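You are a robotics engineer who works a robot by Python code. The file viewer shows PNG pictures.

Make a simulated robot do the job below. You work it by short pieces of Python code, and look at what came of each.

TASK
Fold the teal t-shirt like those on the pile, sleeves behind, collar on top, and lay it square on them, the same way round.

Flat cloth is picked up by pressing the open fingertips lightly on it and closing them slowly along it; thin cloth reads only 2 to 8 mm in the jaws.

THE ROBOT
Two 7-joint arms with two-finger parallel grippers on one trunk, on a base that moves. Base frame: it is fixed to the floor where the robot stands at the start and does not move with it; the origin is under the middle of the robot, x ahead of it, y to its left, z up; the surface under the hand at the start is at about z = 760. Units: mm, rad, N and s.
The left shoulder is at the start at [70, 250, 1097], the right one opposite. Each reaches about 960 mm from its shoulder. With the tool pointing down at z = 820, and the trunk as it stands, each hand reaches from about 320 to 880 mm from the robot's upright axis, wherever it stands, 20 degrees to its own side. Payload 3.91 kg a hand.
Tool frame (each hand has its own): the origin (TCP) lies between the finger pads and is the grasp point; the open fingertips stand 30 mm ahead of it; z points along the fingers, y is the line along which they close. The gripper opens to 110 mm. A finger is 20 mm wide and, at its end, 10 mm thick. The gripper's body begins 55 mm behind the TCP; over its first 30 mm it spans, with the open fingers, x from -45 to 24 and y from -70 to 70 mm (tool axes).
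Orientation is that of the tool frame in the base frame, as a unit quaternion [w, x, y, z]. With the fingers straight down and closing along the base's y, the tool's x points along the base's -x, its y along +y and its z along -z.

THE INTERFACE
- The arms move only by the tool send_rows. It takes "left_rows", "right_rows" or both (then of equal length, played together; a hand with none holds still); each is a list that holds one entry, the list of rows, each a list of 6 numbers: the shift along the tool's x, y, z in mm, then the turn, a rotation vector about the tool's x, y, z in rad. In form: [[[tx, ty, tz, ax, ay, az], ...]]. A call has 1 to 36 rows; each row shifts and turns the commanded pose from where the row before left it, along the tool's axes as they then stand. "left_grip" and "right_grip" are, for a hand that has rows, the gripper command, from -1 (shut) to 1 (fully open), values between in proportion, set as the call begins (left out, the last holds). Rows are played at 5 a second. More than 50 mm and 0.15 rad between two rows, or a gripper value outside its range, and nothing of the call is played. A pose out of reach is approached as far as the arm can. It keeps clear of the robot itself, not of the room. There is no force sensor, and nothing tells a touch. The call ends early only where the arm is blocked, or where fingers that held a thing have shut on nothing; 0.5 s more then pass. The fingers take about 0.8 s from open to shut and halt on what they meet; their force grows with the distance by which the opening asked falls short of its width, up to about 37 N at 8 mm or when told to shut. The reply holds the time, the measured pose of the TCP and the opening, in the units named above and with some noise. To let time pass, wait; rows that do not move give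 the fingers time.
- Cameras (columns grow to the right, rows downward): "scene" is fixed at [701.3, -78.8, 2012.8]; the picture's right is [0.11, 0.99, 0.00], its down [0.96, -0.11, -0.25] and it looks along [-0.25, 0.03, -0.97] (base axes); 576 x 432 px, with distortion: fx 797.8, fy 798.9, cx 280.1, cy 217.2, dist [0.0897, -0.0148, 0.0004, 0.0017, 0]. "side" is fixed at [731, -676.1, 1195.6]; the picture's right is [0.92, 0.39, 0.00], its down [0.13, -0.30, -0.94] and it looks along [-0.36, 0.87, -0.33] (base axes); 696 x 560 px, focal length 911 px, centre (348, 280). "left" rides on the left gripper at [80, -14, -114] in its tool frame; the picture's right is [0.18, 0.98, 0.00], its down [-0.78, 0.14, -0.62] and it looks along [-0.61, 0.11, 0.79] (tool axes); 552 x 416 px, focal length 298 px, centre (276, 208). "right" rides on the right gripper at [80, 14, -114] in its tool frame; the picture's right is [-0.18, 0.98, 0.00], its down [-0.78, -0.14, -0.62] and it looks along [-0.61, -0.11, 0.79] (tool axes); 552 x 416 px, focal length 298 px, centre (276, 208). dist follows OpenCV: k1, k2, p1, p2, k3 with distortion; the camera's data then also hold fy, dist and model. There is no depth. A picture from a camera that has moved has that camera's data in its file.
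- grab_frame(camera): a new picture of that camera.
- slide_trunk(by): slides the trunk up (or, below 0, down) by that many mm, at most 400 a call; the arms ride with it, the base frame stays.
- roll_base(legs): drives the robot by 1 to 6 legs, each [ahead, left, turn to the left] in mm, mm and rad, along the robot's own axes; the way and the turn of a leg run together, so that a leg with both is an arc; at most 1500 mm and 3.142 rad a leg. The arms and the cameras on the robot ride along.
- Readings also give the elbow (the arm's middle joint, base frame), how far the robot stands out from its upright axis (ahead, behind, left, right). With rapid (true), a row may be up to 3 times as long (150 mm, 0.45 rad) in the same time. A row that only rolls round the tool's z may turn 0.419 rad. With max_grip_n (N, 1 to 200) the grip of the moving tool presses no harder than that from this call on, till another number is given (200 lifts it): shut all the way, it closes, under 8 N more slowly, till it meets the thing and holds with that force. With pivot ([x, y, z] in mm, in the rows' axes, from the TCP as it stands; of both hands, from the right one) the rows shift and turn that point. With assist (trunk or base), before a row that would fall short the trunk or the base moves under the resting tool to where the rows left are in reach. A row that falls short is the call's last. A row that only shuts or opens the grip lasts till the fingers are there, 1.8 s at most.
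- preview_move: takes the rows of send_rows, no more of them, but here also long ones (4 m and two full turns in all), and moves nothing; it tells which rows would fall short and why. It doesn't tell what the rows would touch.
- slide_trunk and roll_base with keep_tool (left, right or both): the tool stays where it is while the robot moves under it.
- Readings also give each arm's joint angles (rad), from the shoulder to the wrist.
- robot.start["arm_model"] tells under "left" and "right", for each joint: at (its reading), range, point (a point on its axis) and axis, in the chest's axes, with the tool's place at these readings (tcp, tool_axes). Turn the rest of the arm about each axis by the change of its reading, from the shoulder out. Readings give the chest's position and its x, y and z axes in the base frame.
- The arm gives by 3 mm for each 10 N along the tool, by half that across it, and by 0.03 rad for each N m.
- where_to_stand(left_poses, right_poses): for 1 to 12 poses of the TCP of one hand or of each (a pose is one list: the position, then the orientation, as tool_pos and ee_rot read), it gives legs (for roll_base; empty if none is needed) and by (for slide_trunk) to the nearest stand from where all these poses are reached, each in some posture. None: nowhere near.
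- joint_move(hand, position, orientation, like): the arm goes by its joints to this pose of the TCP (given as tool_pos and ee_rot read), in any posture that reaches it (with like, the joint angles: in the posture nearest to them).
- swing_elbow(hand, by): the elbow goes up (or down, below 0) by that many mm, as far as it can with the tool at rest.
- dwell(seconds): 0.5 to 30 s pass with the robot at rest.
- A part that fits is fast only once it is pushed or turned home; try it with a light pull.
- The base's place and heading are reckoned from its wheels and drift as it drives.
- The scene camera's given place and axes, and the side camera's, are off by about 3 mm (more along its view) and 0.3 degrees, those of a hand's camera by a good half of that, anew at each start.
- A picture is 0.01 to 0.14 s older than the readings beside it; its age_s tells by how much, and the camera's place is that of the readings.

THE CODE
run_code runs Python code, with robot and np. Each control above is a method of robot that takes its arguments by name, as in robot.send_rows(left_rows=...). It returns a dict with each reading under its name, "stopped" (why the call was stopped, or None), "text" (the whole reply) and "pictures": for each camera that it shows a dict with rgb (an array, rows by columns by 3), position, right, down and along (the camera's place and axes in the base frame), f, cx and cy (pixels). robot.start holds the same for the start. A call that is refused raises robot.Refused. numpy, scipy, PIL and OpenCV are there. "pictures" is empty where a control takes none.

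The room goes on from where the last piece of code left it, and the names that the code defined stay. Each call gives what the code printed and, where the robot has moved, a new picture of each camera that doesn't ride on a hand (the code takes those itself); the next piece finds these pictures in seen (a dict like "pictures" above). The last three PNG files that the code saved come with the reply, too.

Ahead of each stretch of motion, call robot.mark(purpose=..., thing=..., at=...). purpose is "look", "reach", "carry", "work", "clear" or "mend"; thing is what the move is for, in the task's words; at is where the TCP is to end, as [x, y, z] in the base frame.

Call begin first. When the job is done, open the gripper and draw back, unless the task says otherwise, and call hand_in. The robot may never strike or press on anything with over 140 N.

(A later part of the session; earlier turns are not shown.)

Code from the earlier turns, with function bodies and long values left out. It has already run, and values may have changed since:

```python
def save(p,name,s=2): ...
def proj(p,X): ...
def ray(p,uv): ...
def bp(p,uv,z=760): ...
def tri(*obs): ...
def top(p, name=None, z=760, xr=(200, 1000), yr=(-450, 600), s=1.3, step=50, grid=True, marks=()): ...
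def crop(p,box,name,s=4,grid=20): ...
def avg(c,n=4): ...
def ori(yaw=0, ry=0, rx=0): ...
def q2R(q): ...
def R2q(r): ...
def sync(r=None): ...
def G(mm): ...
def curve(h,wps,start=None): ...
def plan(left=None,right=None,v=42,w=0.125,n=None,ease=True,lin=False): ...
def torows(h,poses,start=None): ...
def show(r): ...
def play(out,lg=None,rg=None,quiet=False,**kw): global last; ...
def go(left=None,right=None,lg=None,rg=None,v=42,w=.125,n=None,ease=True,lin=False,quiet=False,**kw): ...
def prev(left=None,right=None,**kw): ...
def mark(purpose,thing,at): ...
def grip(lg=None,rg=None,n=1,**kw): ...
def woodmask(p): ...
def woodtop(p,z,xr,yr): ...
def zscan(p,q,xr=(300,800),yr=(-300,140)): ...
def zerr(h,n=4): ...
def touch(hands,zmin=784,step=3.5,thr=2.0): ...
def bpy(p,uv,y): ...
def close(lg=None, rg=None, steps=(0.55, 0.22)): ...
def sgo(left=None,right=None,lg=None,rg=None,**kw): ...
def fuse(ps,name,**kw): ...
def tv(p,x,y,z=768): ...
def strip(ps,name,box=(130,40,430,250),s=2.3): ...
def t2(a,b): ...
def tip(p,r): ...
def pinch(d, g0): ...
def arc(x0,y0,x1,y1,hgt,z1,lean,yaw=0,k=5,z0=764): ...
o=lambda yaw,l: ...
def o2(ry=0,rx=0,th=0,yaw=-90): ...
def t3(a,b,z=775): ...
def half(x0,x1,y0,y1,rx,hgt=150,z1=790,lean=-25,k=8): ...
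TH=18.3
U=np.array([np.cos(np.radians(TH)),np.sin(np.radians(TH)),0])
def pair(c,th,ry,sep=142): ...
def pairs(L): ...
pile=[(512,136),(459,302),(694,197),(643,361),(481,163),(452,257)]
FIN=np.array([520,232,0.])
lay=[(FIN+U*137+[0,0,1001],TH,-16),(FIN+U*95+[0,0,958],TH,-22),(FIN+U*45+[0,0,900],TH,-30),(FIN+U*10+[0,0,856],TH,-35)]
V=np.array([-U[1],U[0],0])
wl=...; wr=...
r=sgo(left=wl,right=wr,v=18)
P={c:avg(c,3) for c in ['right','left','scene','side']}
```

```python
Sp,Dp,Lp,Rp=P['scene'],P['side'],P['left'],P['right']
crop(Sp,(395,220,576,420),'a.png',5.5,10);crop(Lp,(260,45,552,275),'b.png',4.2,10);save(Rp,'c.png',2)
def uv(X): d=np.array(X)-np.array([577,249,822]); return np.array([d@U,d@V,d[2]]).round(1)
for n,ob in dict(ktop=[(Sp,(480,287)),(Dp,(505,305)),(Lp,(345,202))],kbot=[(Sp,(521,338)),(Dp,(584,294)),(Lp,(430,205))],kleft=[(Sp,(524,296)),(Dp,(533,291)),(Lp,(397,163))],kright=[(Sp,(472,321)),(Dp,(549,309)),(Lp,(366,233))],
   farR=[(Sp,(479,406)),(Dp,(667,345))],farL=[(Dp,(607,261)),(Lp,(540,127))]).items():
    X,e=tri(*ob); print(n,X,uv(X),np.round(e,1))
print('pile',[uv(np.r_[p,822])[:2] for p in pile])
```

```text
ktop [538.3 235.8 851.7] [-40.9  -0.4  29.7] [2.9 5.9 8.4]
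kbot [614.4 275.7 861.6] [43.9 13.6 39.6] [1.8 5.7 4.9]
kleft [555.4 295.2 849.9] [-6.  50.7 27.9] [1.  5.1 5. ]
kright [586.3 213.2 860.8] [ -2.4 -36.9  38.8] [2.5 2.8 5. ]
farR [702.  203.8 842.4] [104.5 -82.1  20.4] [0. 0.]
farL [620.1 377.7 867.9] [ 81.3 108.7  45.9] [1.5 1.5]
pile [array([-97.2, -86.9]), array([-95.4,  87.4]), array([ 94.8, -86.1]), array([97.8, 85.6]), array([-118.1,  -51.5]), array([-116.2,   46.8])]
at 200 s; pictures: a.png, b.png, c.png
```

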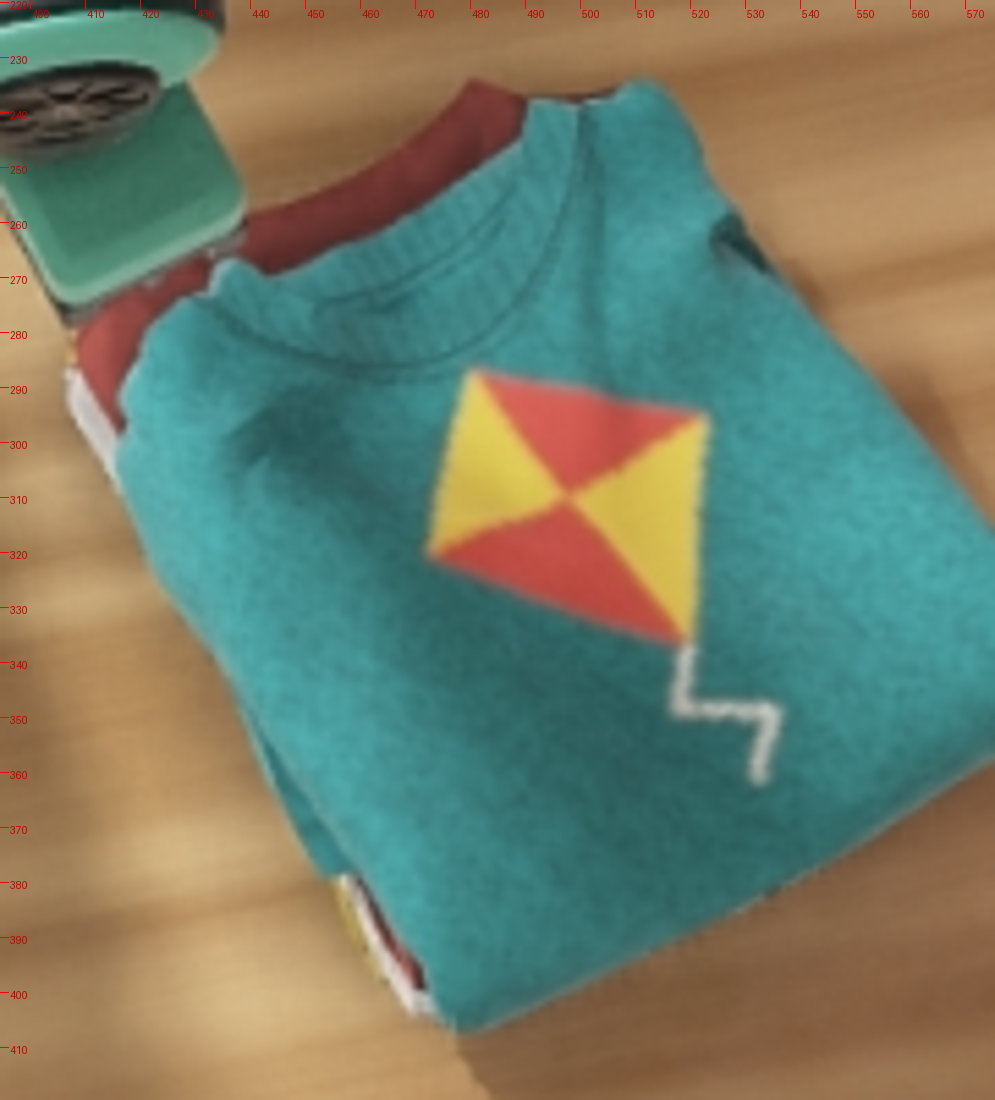

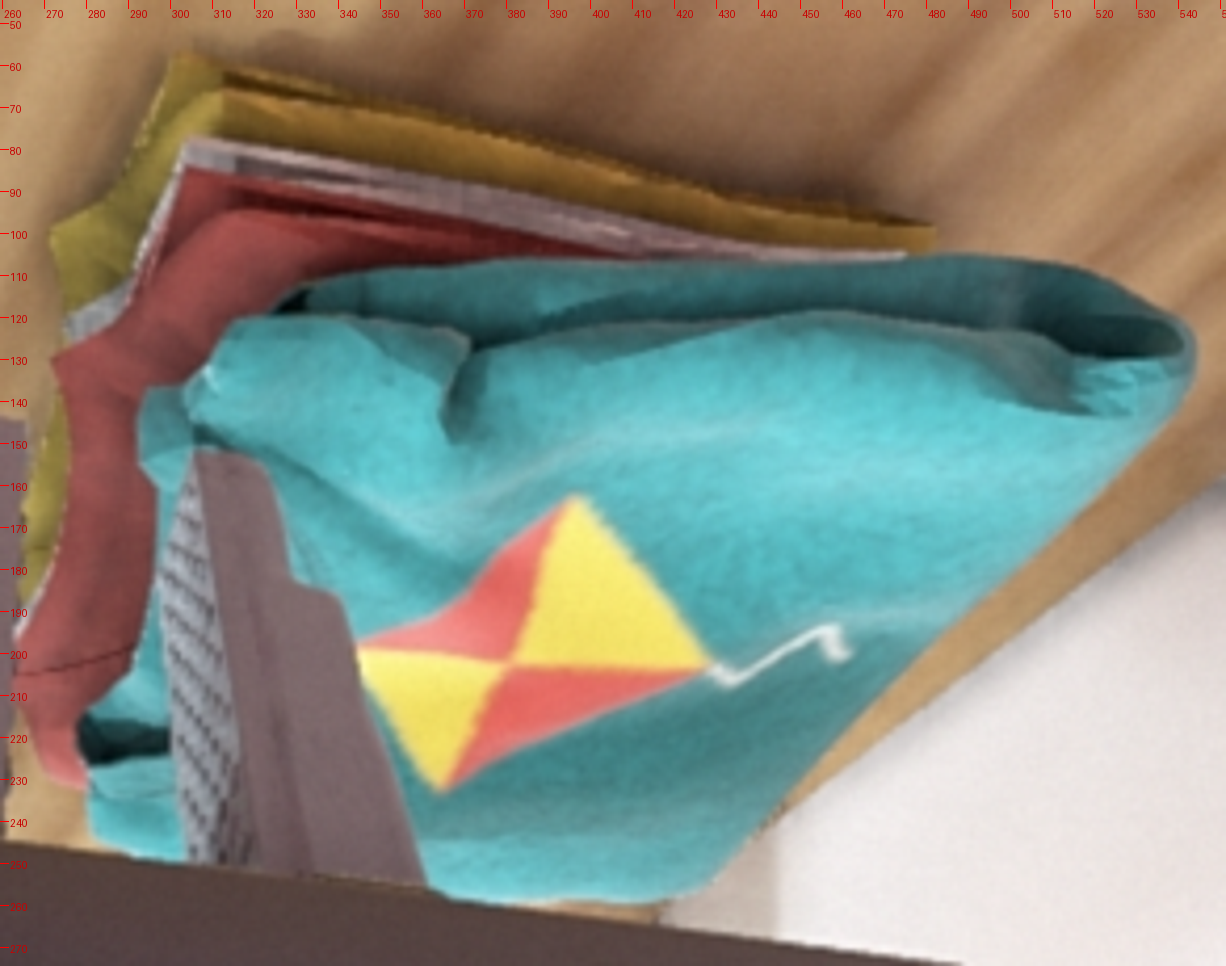

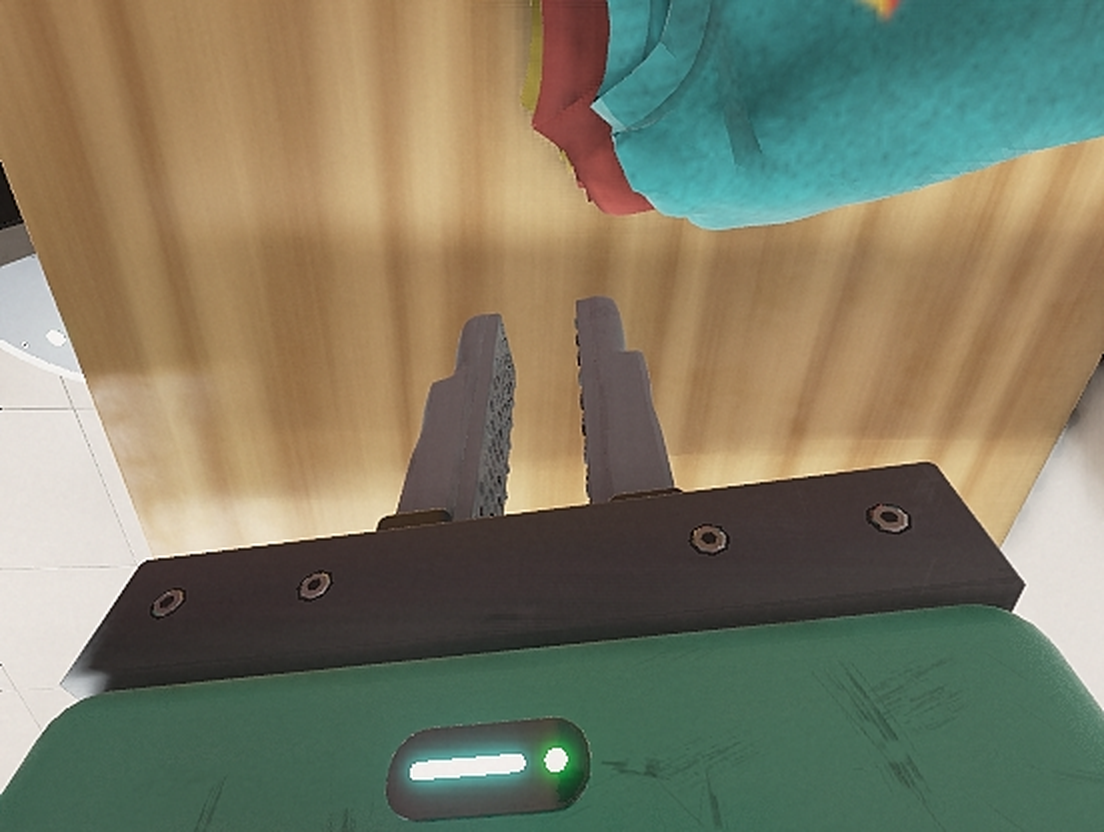

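```python
for n,ob in dict(slv=[(Sp,(454,379)),(Dp,(618.5,362))],whiteFar=[(Sp,(470,403)),(Dp,(655,385))],redNear=[(Sp,(409,280)),(Dp,(452,360))]).items():
    X,e=tri(*ob); print(n,X,uv(X),np.round(e,1))
def onv(p,px,v):
    d=ray(p,px); c=np.array([577,249,822.]); t=(v-(p['position']-c)@V)/(d@V); return uv(p['position']+d*t)
for n,px,v in(('sleeve low',(600,364),-97),('sleeve up',(600,349),-85),('top edge',(600,347),-88),('red top',(630,358),-84),('red side',(630,368),-87),('sleeve start',(530,357),-90)):
    print(n,onv(Dp,px,v))
for px in [(400,106),(450,107),(490,105),(520,111),(540,122),(455,119),(500,124)]:
    print(px,[onv(Lp,px,v) for v in (95,105,112)])
```

```text
slv [660.8 178.8 827.4] [ 57.6 -93.    5.4] [0.4 0.4]
whiteFar [696.1 202.1 798.7] [ 98.3 -81.9 -23.3] [0.5 0.5]
redNear [507.  138.1 819.2] [-101.3  -83.3   -2.8] [3. 3.]
sleeve low [ 38.7 -97.    4.5]
sleeve up [ 39.9 -85.   15.2]
top edge [ 39.1 -88.   18.6]
red top [ 70.  -84.    6.1]
red side [ 70.3 -87.   -3.3]
sleeve start [-28.2 -90.    6.5]
(400, 106) [array([-14.2,  95. ,  12.8]), array([-28.2, 105. ,  34.5]), array([-38. , 112. ,  49.7])]
(450, 107) [array([38. , 95. ,  2.1]), array([ 18.8, 105. ,  24.9]), array([  5.3, 112. ,  40.9])]
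(490, 105) [array([ 89.5,  95. , -13.8]), array([ 65.1, 105. ,  10.7]), array([ 48. , 112. ,  27.7])]
(520, 111) [array([120.2,  95. ,  -9.8]), array([ 92.7, 105. ,  14.2]), array([ 73.4, 112. ,  31. ])]
(540, 122) [array([128.6,  95. ,   7.9]), array([100.2, 105. ,  30.1]), array([ 80.4, 112. ,  45.7])]
(455, 119) [array([31.2, 95. , 23.1]), array([ 12.6, 105. ,  43.8]), array([ -0.4, 112. ,  58.3])]
(500, 124) [array([75.6, 95. , 21.8]), array([ 52.6, 105. ,  42.6]), array([ 36.5, 112. ,  57.2])]
at 200 s; pictures: none, as the robot has not moved
```

```python
def W(u,v,z,off=(6.5,2)): return np.array([577+off[0],249+off[1],z])+U*u+V*v
oL=o2(0,0,TH); oR=o2(0,15,TH)
wl=[tip(W(-40,135,905),o2(0,-4,TH)),tip(W(48,136,870),oL),tip(W(52,134,826),oL)]
wr=[tip(W(-50,-122,905,(6.5,1)),o2(0,10,TH)),tip(W(30,-122,870,(6.5,1)),oR),tip(W(34,-119,829,(6.5,1)),oR)]
mark('reach','sides of the folded teal t-shirt',wl[-1][0])
r=sgo(left=wl,right=wr,lg=44,rg=22,v=32)
P={c:avg(c,2) for c in ['right','left','side']}
save(P['right'],'a.png',1.8);save(P['left'],'b.png',1.8);crop(P['side'],(400,220,696,440),'c.png',4,20)
```

```text
9 rows: every row is in reach
t 202.0 stopped: None
  left [591.5, 394.1, 854.5] gap 44.2 err [ 0.7 -0.5 -1.5] 0.005 elbow [281.1, 590.0, 1118.0] q [1.7, 1.06, -1.87, 1.7, 1.61, -1.37, -0.63]
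  right [657.9, 139.9, 855.7] gap 21.8 err [ 2.3 -0.4 -2.3] 0.005 elbow [468.0, -212.1, 1112.0] q [1.62, -0.05, -1.84, 1.02, -1.18, 1.2, -0.91]
at 202 s; pictures: scene, side, a.png, b.png, c.png
```

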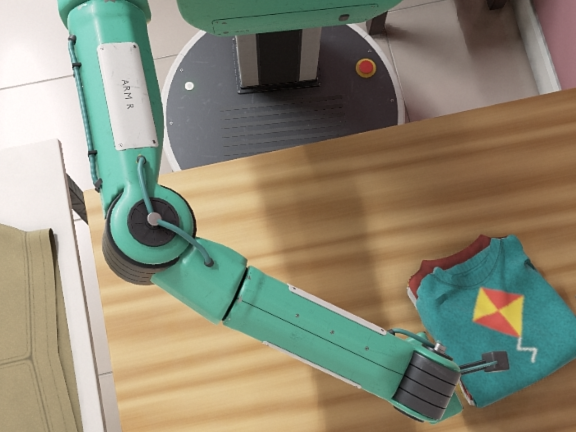

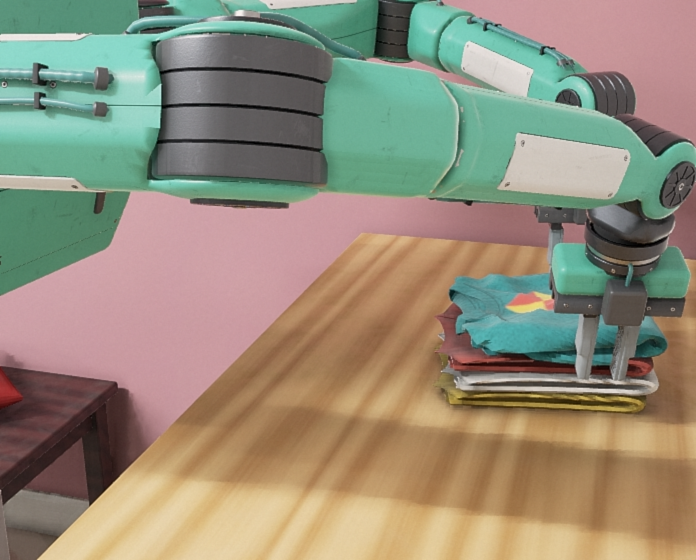

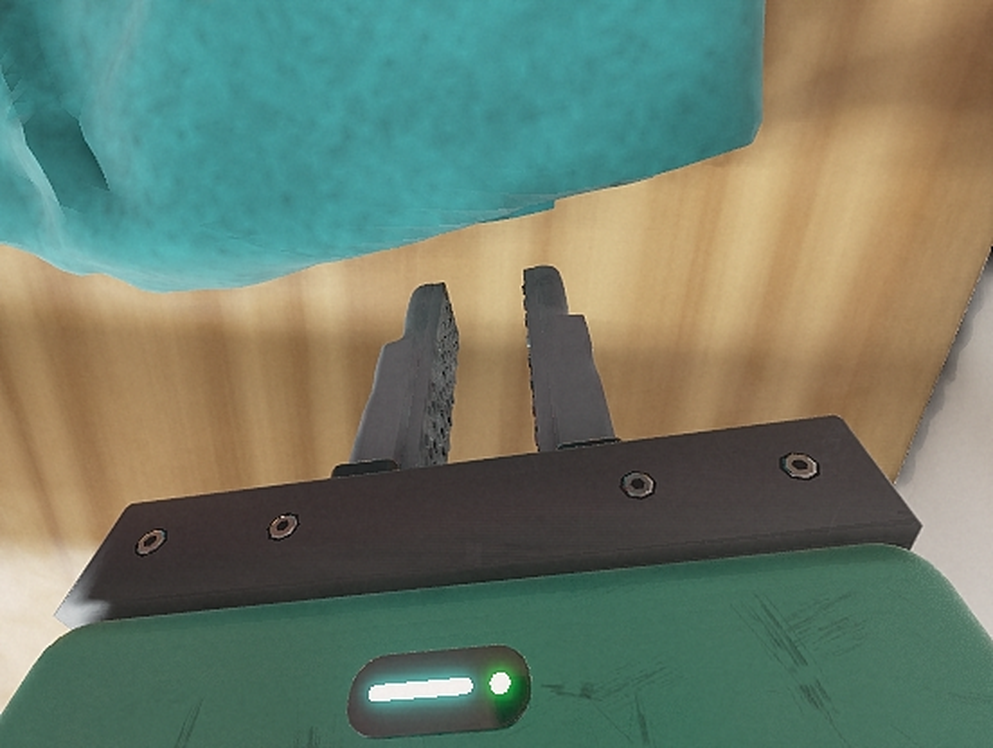

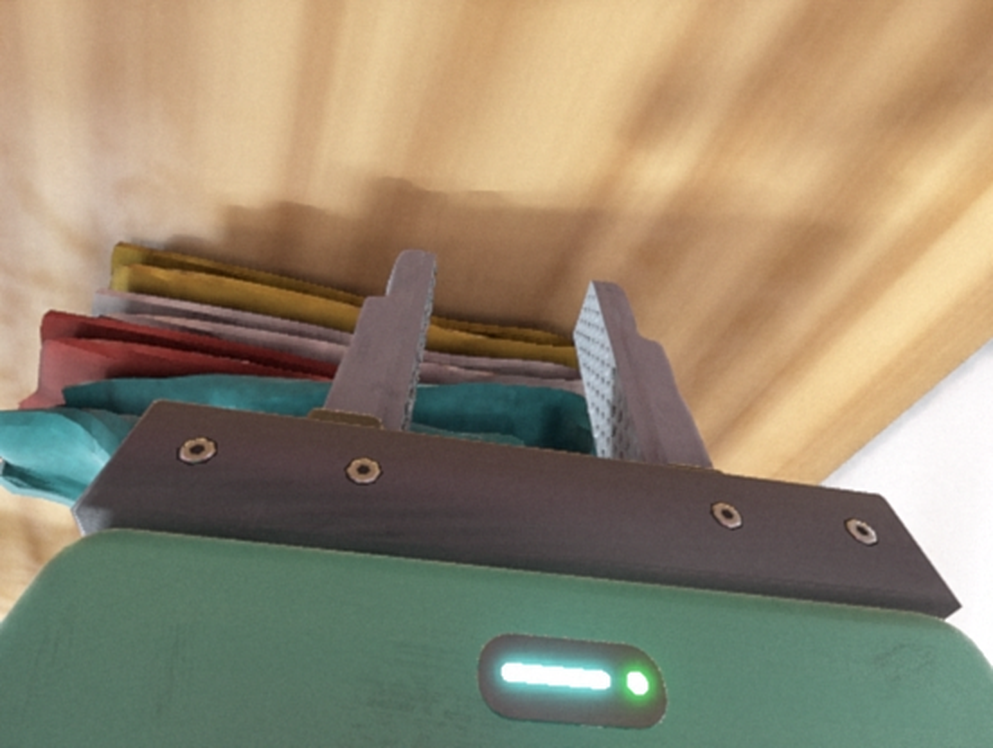

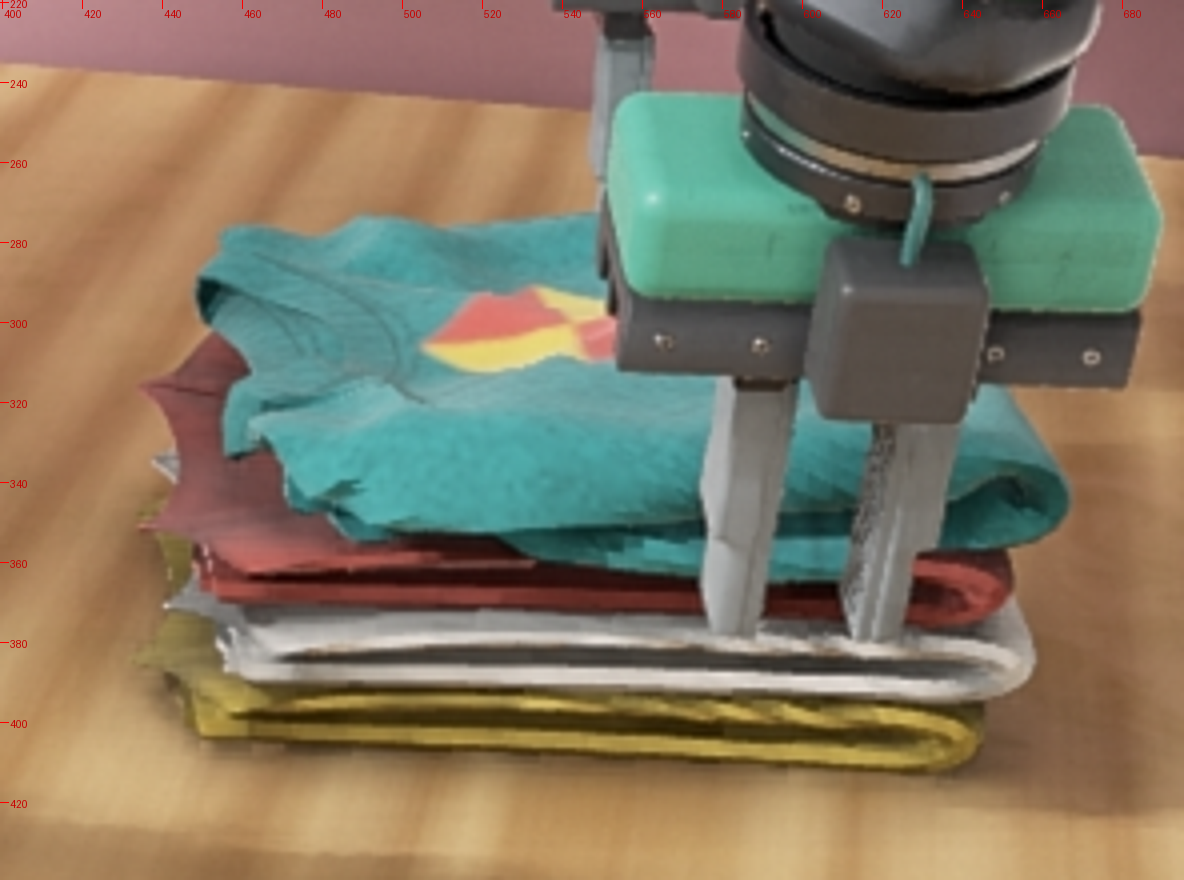

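```python
print(uv(bp(P['right'],(307,115),828)-[6.5,1,0]))
mark('work','folded teal t-shirt (square it on the pile)',W(52,103,856))
r=sgo(left=[tip(W(52,102,827),oL)],right=[tip(W(33,-96,830,(6.5,1)),oR)],n=6)
Pa={c:avg(c,2) for c in ['right','left','side']}
save(Pa['right'],'a.png',1.8);save(Pa['left'],'b.png',1.8);crop(Pa['side'],(400,220,696,440),'c.png',4,20)
```

```text
[ 56.3 -98.7   6. ]
6 rows: every row is in reach
t 203.7 stopped: None
  left [601.1, 363.9, 854.7] gap 44.2 err [ 0.3 -0.3 -2.3] 0.005 elbow [300.9, 576.0, 1118.0] q [1.69, 1.0, -1.85, 1.7, 1.61, -1.38, -0.57]
  right [650.2, 161.6, 856.5] gap 21.8 err [ 2.8 -0.2 -2.5] 0.005 elbow [465.9, -194.0, 1112.0] q [1.62, -0.09, -1.83, 1.0, -1.18, 1.2, -0.89]
at 205 s; pictures: scene, side, a.png, b.png, c.png
```

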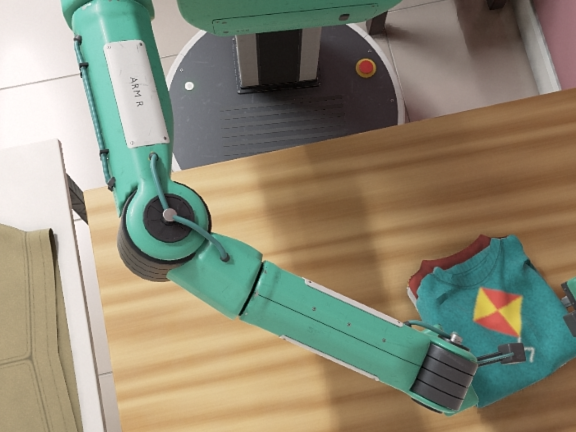

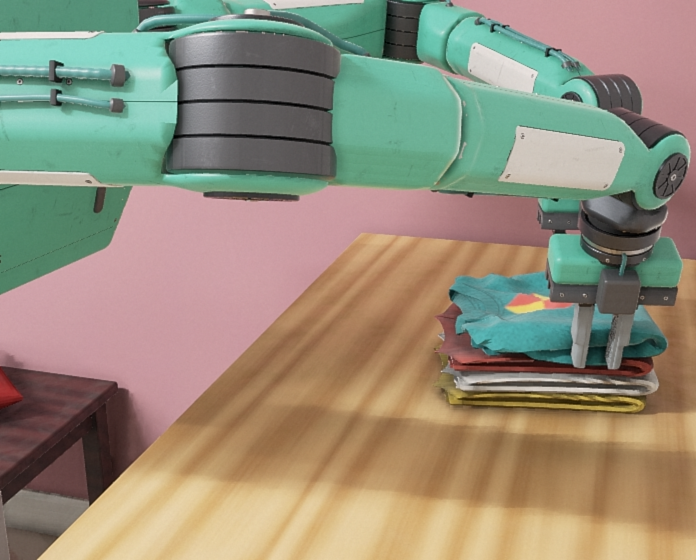

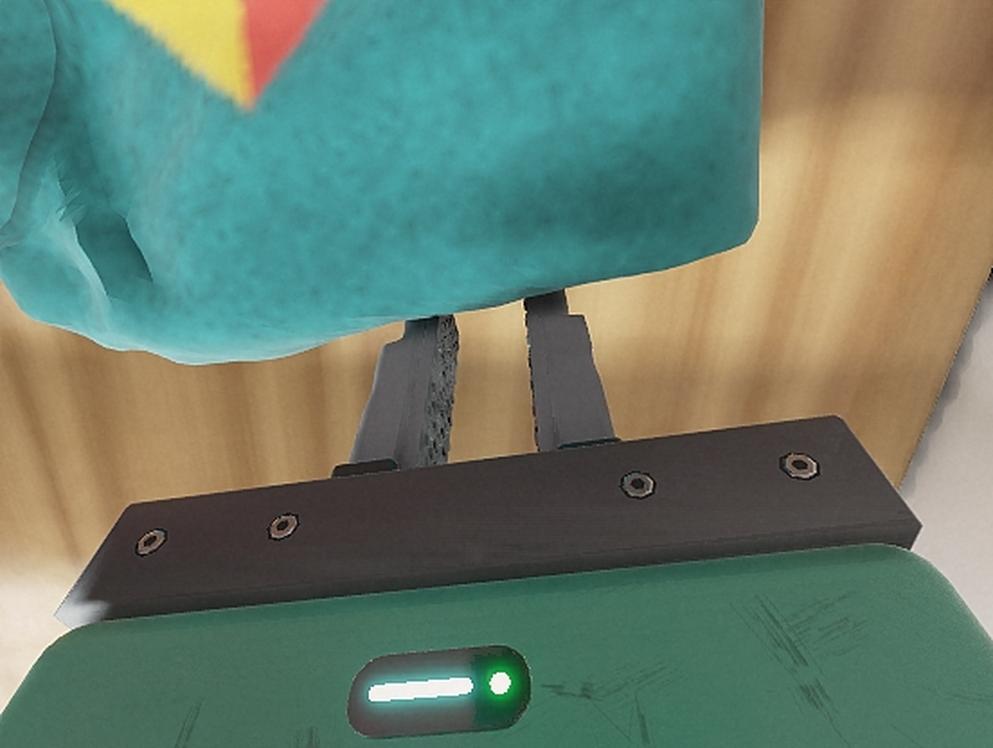

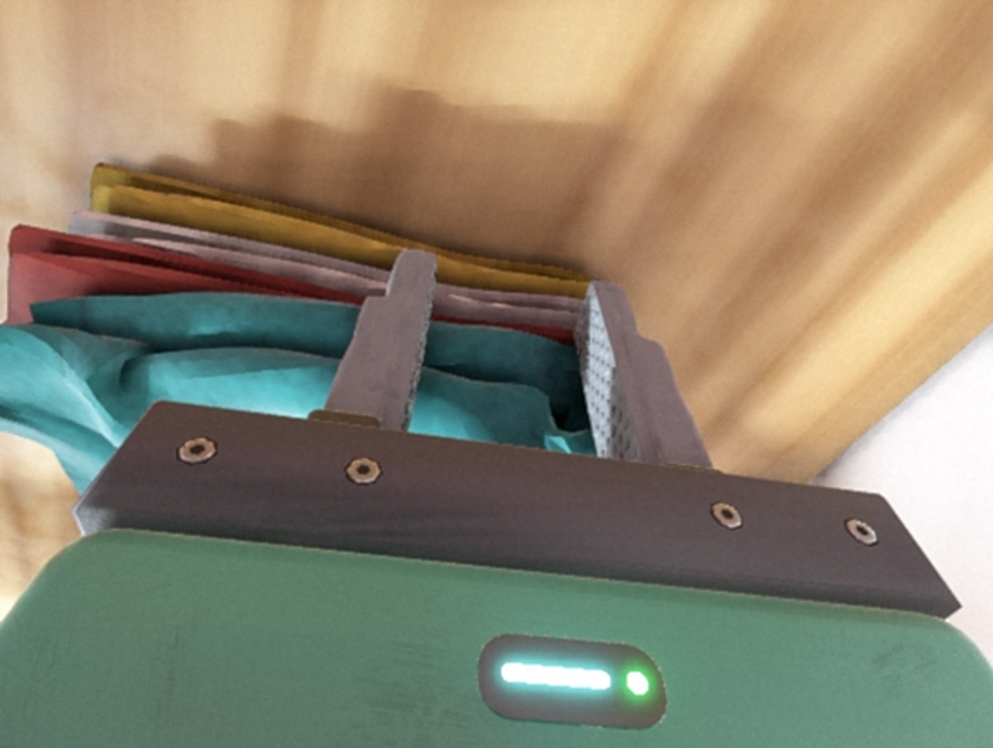

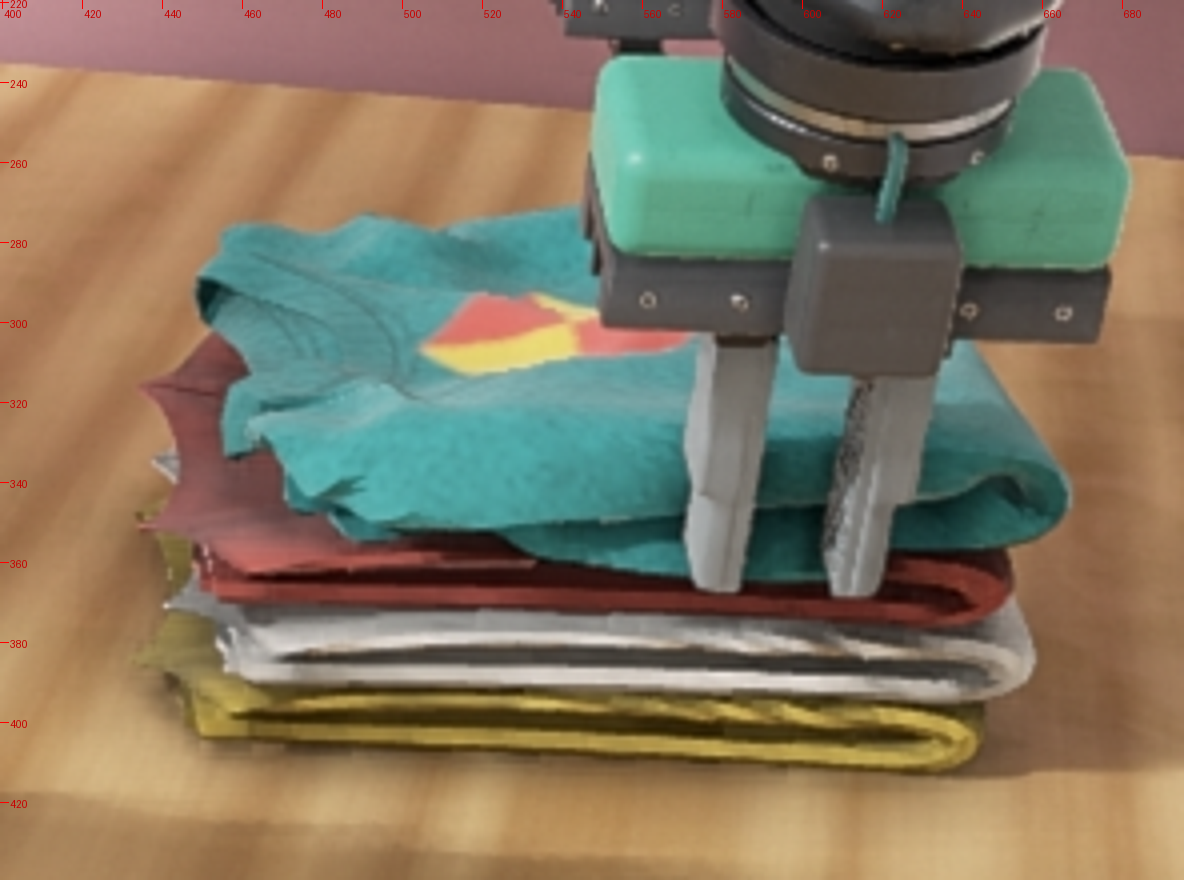

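```python
mark('clear','folded teal t-shirt',[540,40,1000])
r=sgo(left=[tip(W(52,122,830),oL),tip(W(48,130,890),oL),tip(W(20,110,985),oL)],right=[tip(W(33,-116,833,(6.5,1)),oR),tip(W(25,-135,890,(6.5,1)),o2(0,10,TH)),tip([540,20,975],o2(0,0,TH))],lg=110,rg=110,v=34)
P={c:avg(c,4) for c in ['right','left','scene','side']};P17=dict(P)
top(P['scene'],'a.png',z=845,xr=(430,760),yr=(100,420),s=2.8,step=20,marks=pile);top(P['left'],'b.png',z=845,xr=(430,760),yr=(100,420),s=2.8,step=20,marks=[(a+7,b+3) for a,b in pile]);crop(P['side'],(400,220,696,440),'c.png',4,20)
```

```text
9 rows: every row is in reach
t 207.3 stopped: None
  left [568.1, 363.0, 1012.3] gap 109.8 err [ 0.2  1.3 -2.7] 0.005 elbow [273.0, 588.9, 1165.0] q [1.91, 1.06, -1.73, 1.78, 1.76, -1.67, -0.54]
  right [541.5, 20.4, 1002.1] gap 110.1 err [ 1.5  0.4 -2.9] 0.006 elbow [428.7, -331.0, 1253.9] q [2.0, 0.25, -1.84, 1.67, -1.18, 1.39, -0.56]
at 207 s; pictures: scene, side, a.png, b.png, c.png
```

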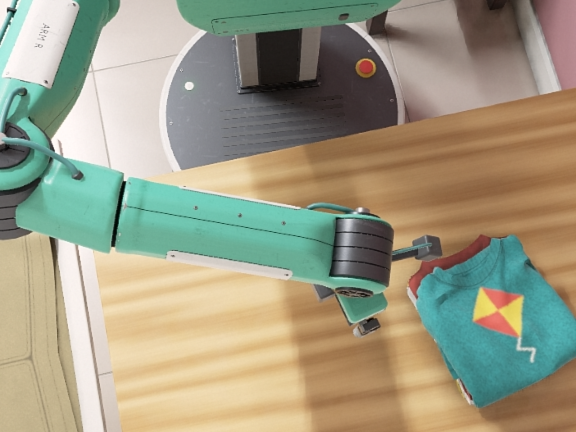

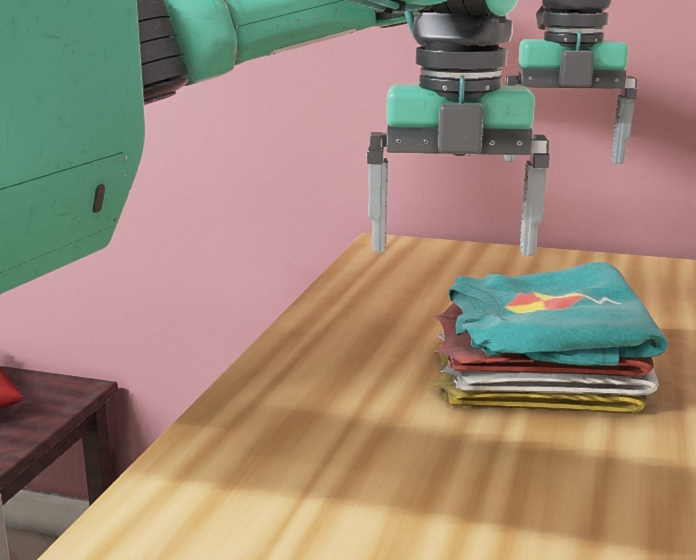

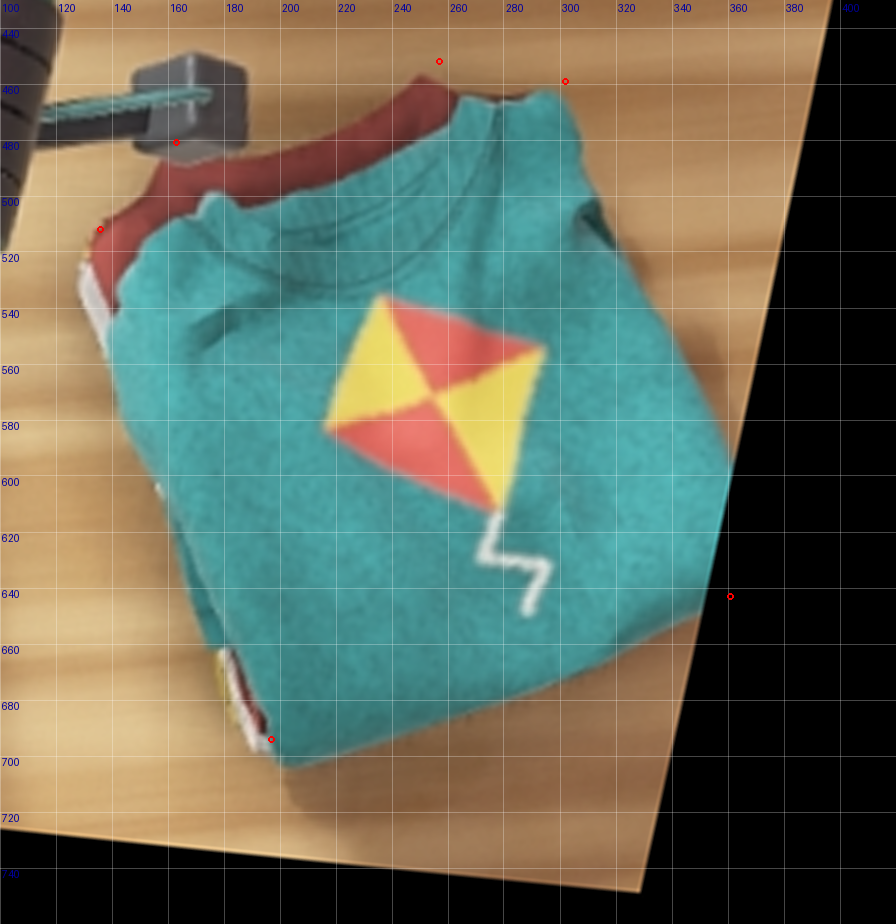

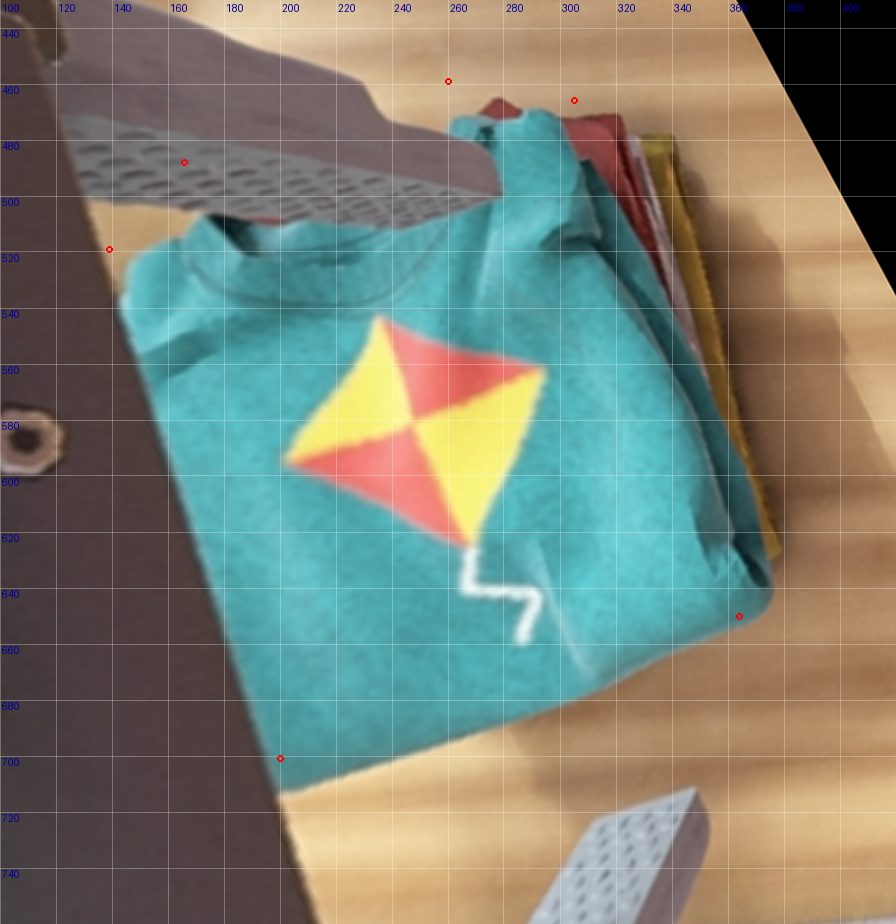

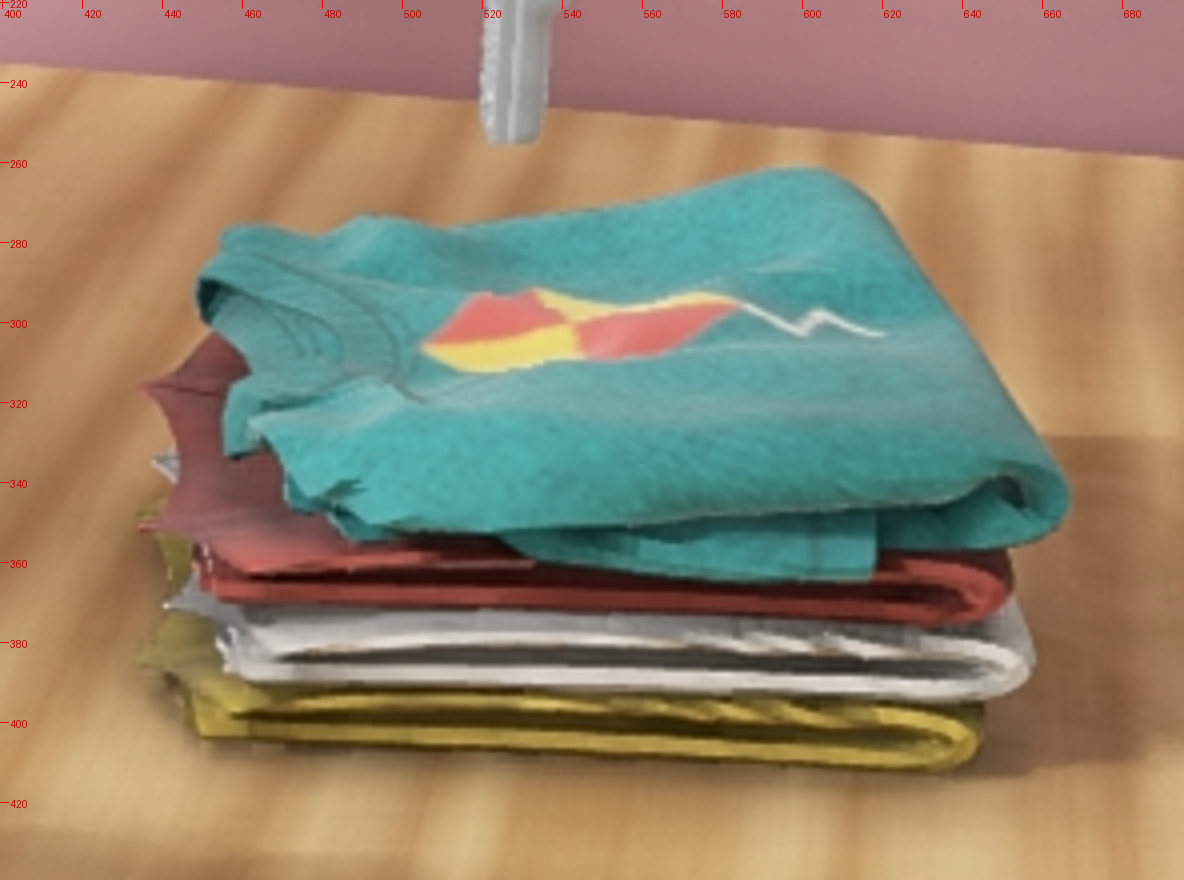

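Request:
hand_in()

```text
Handed in.
```

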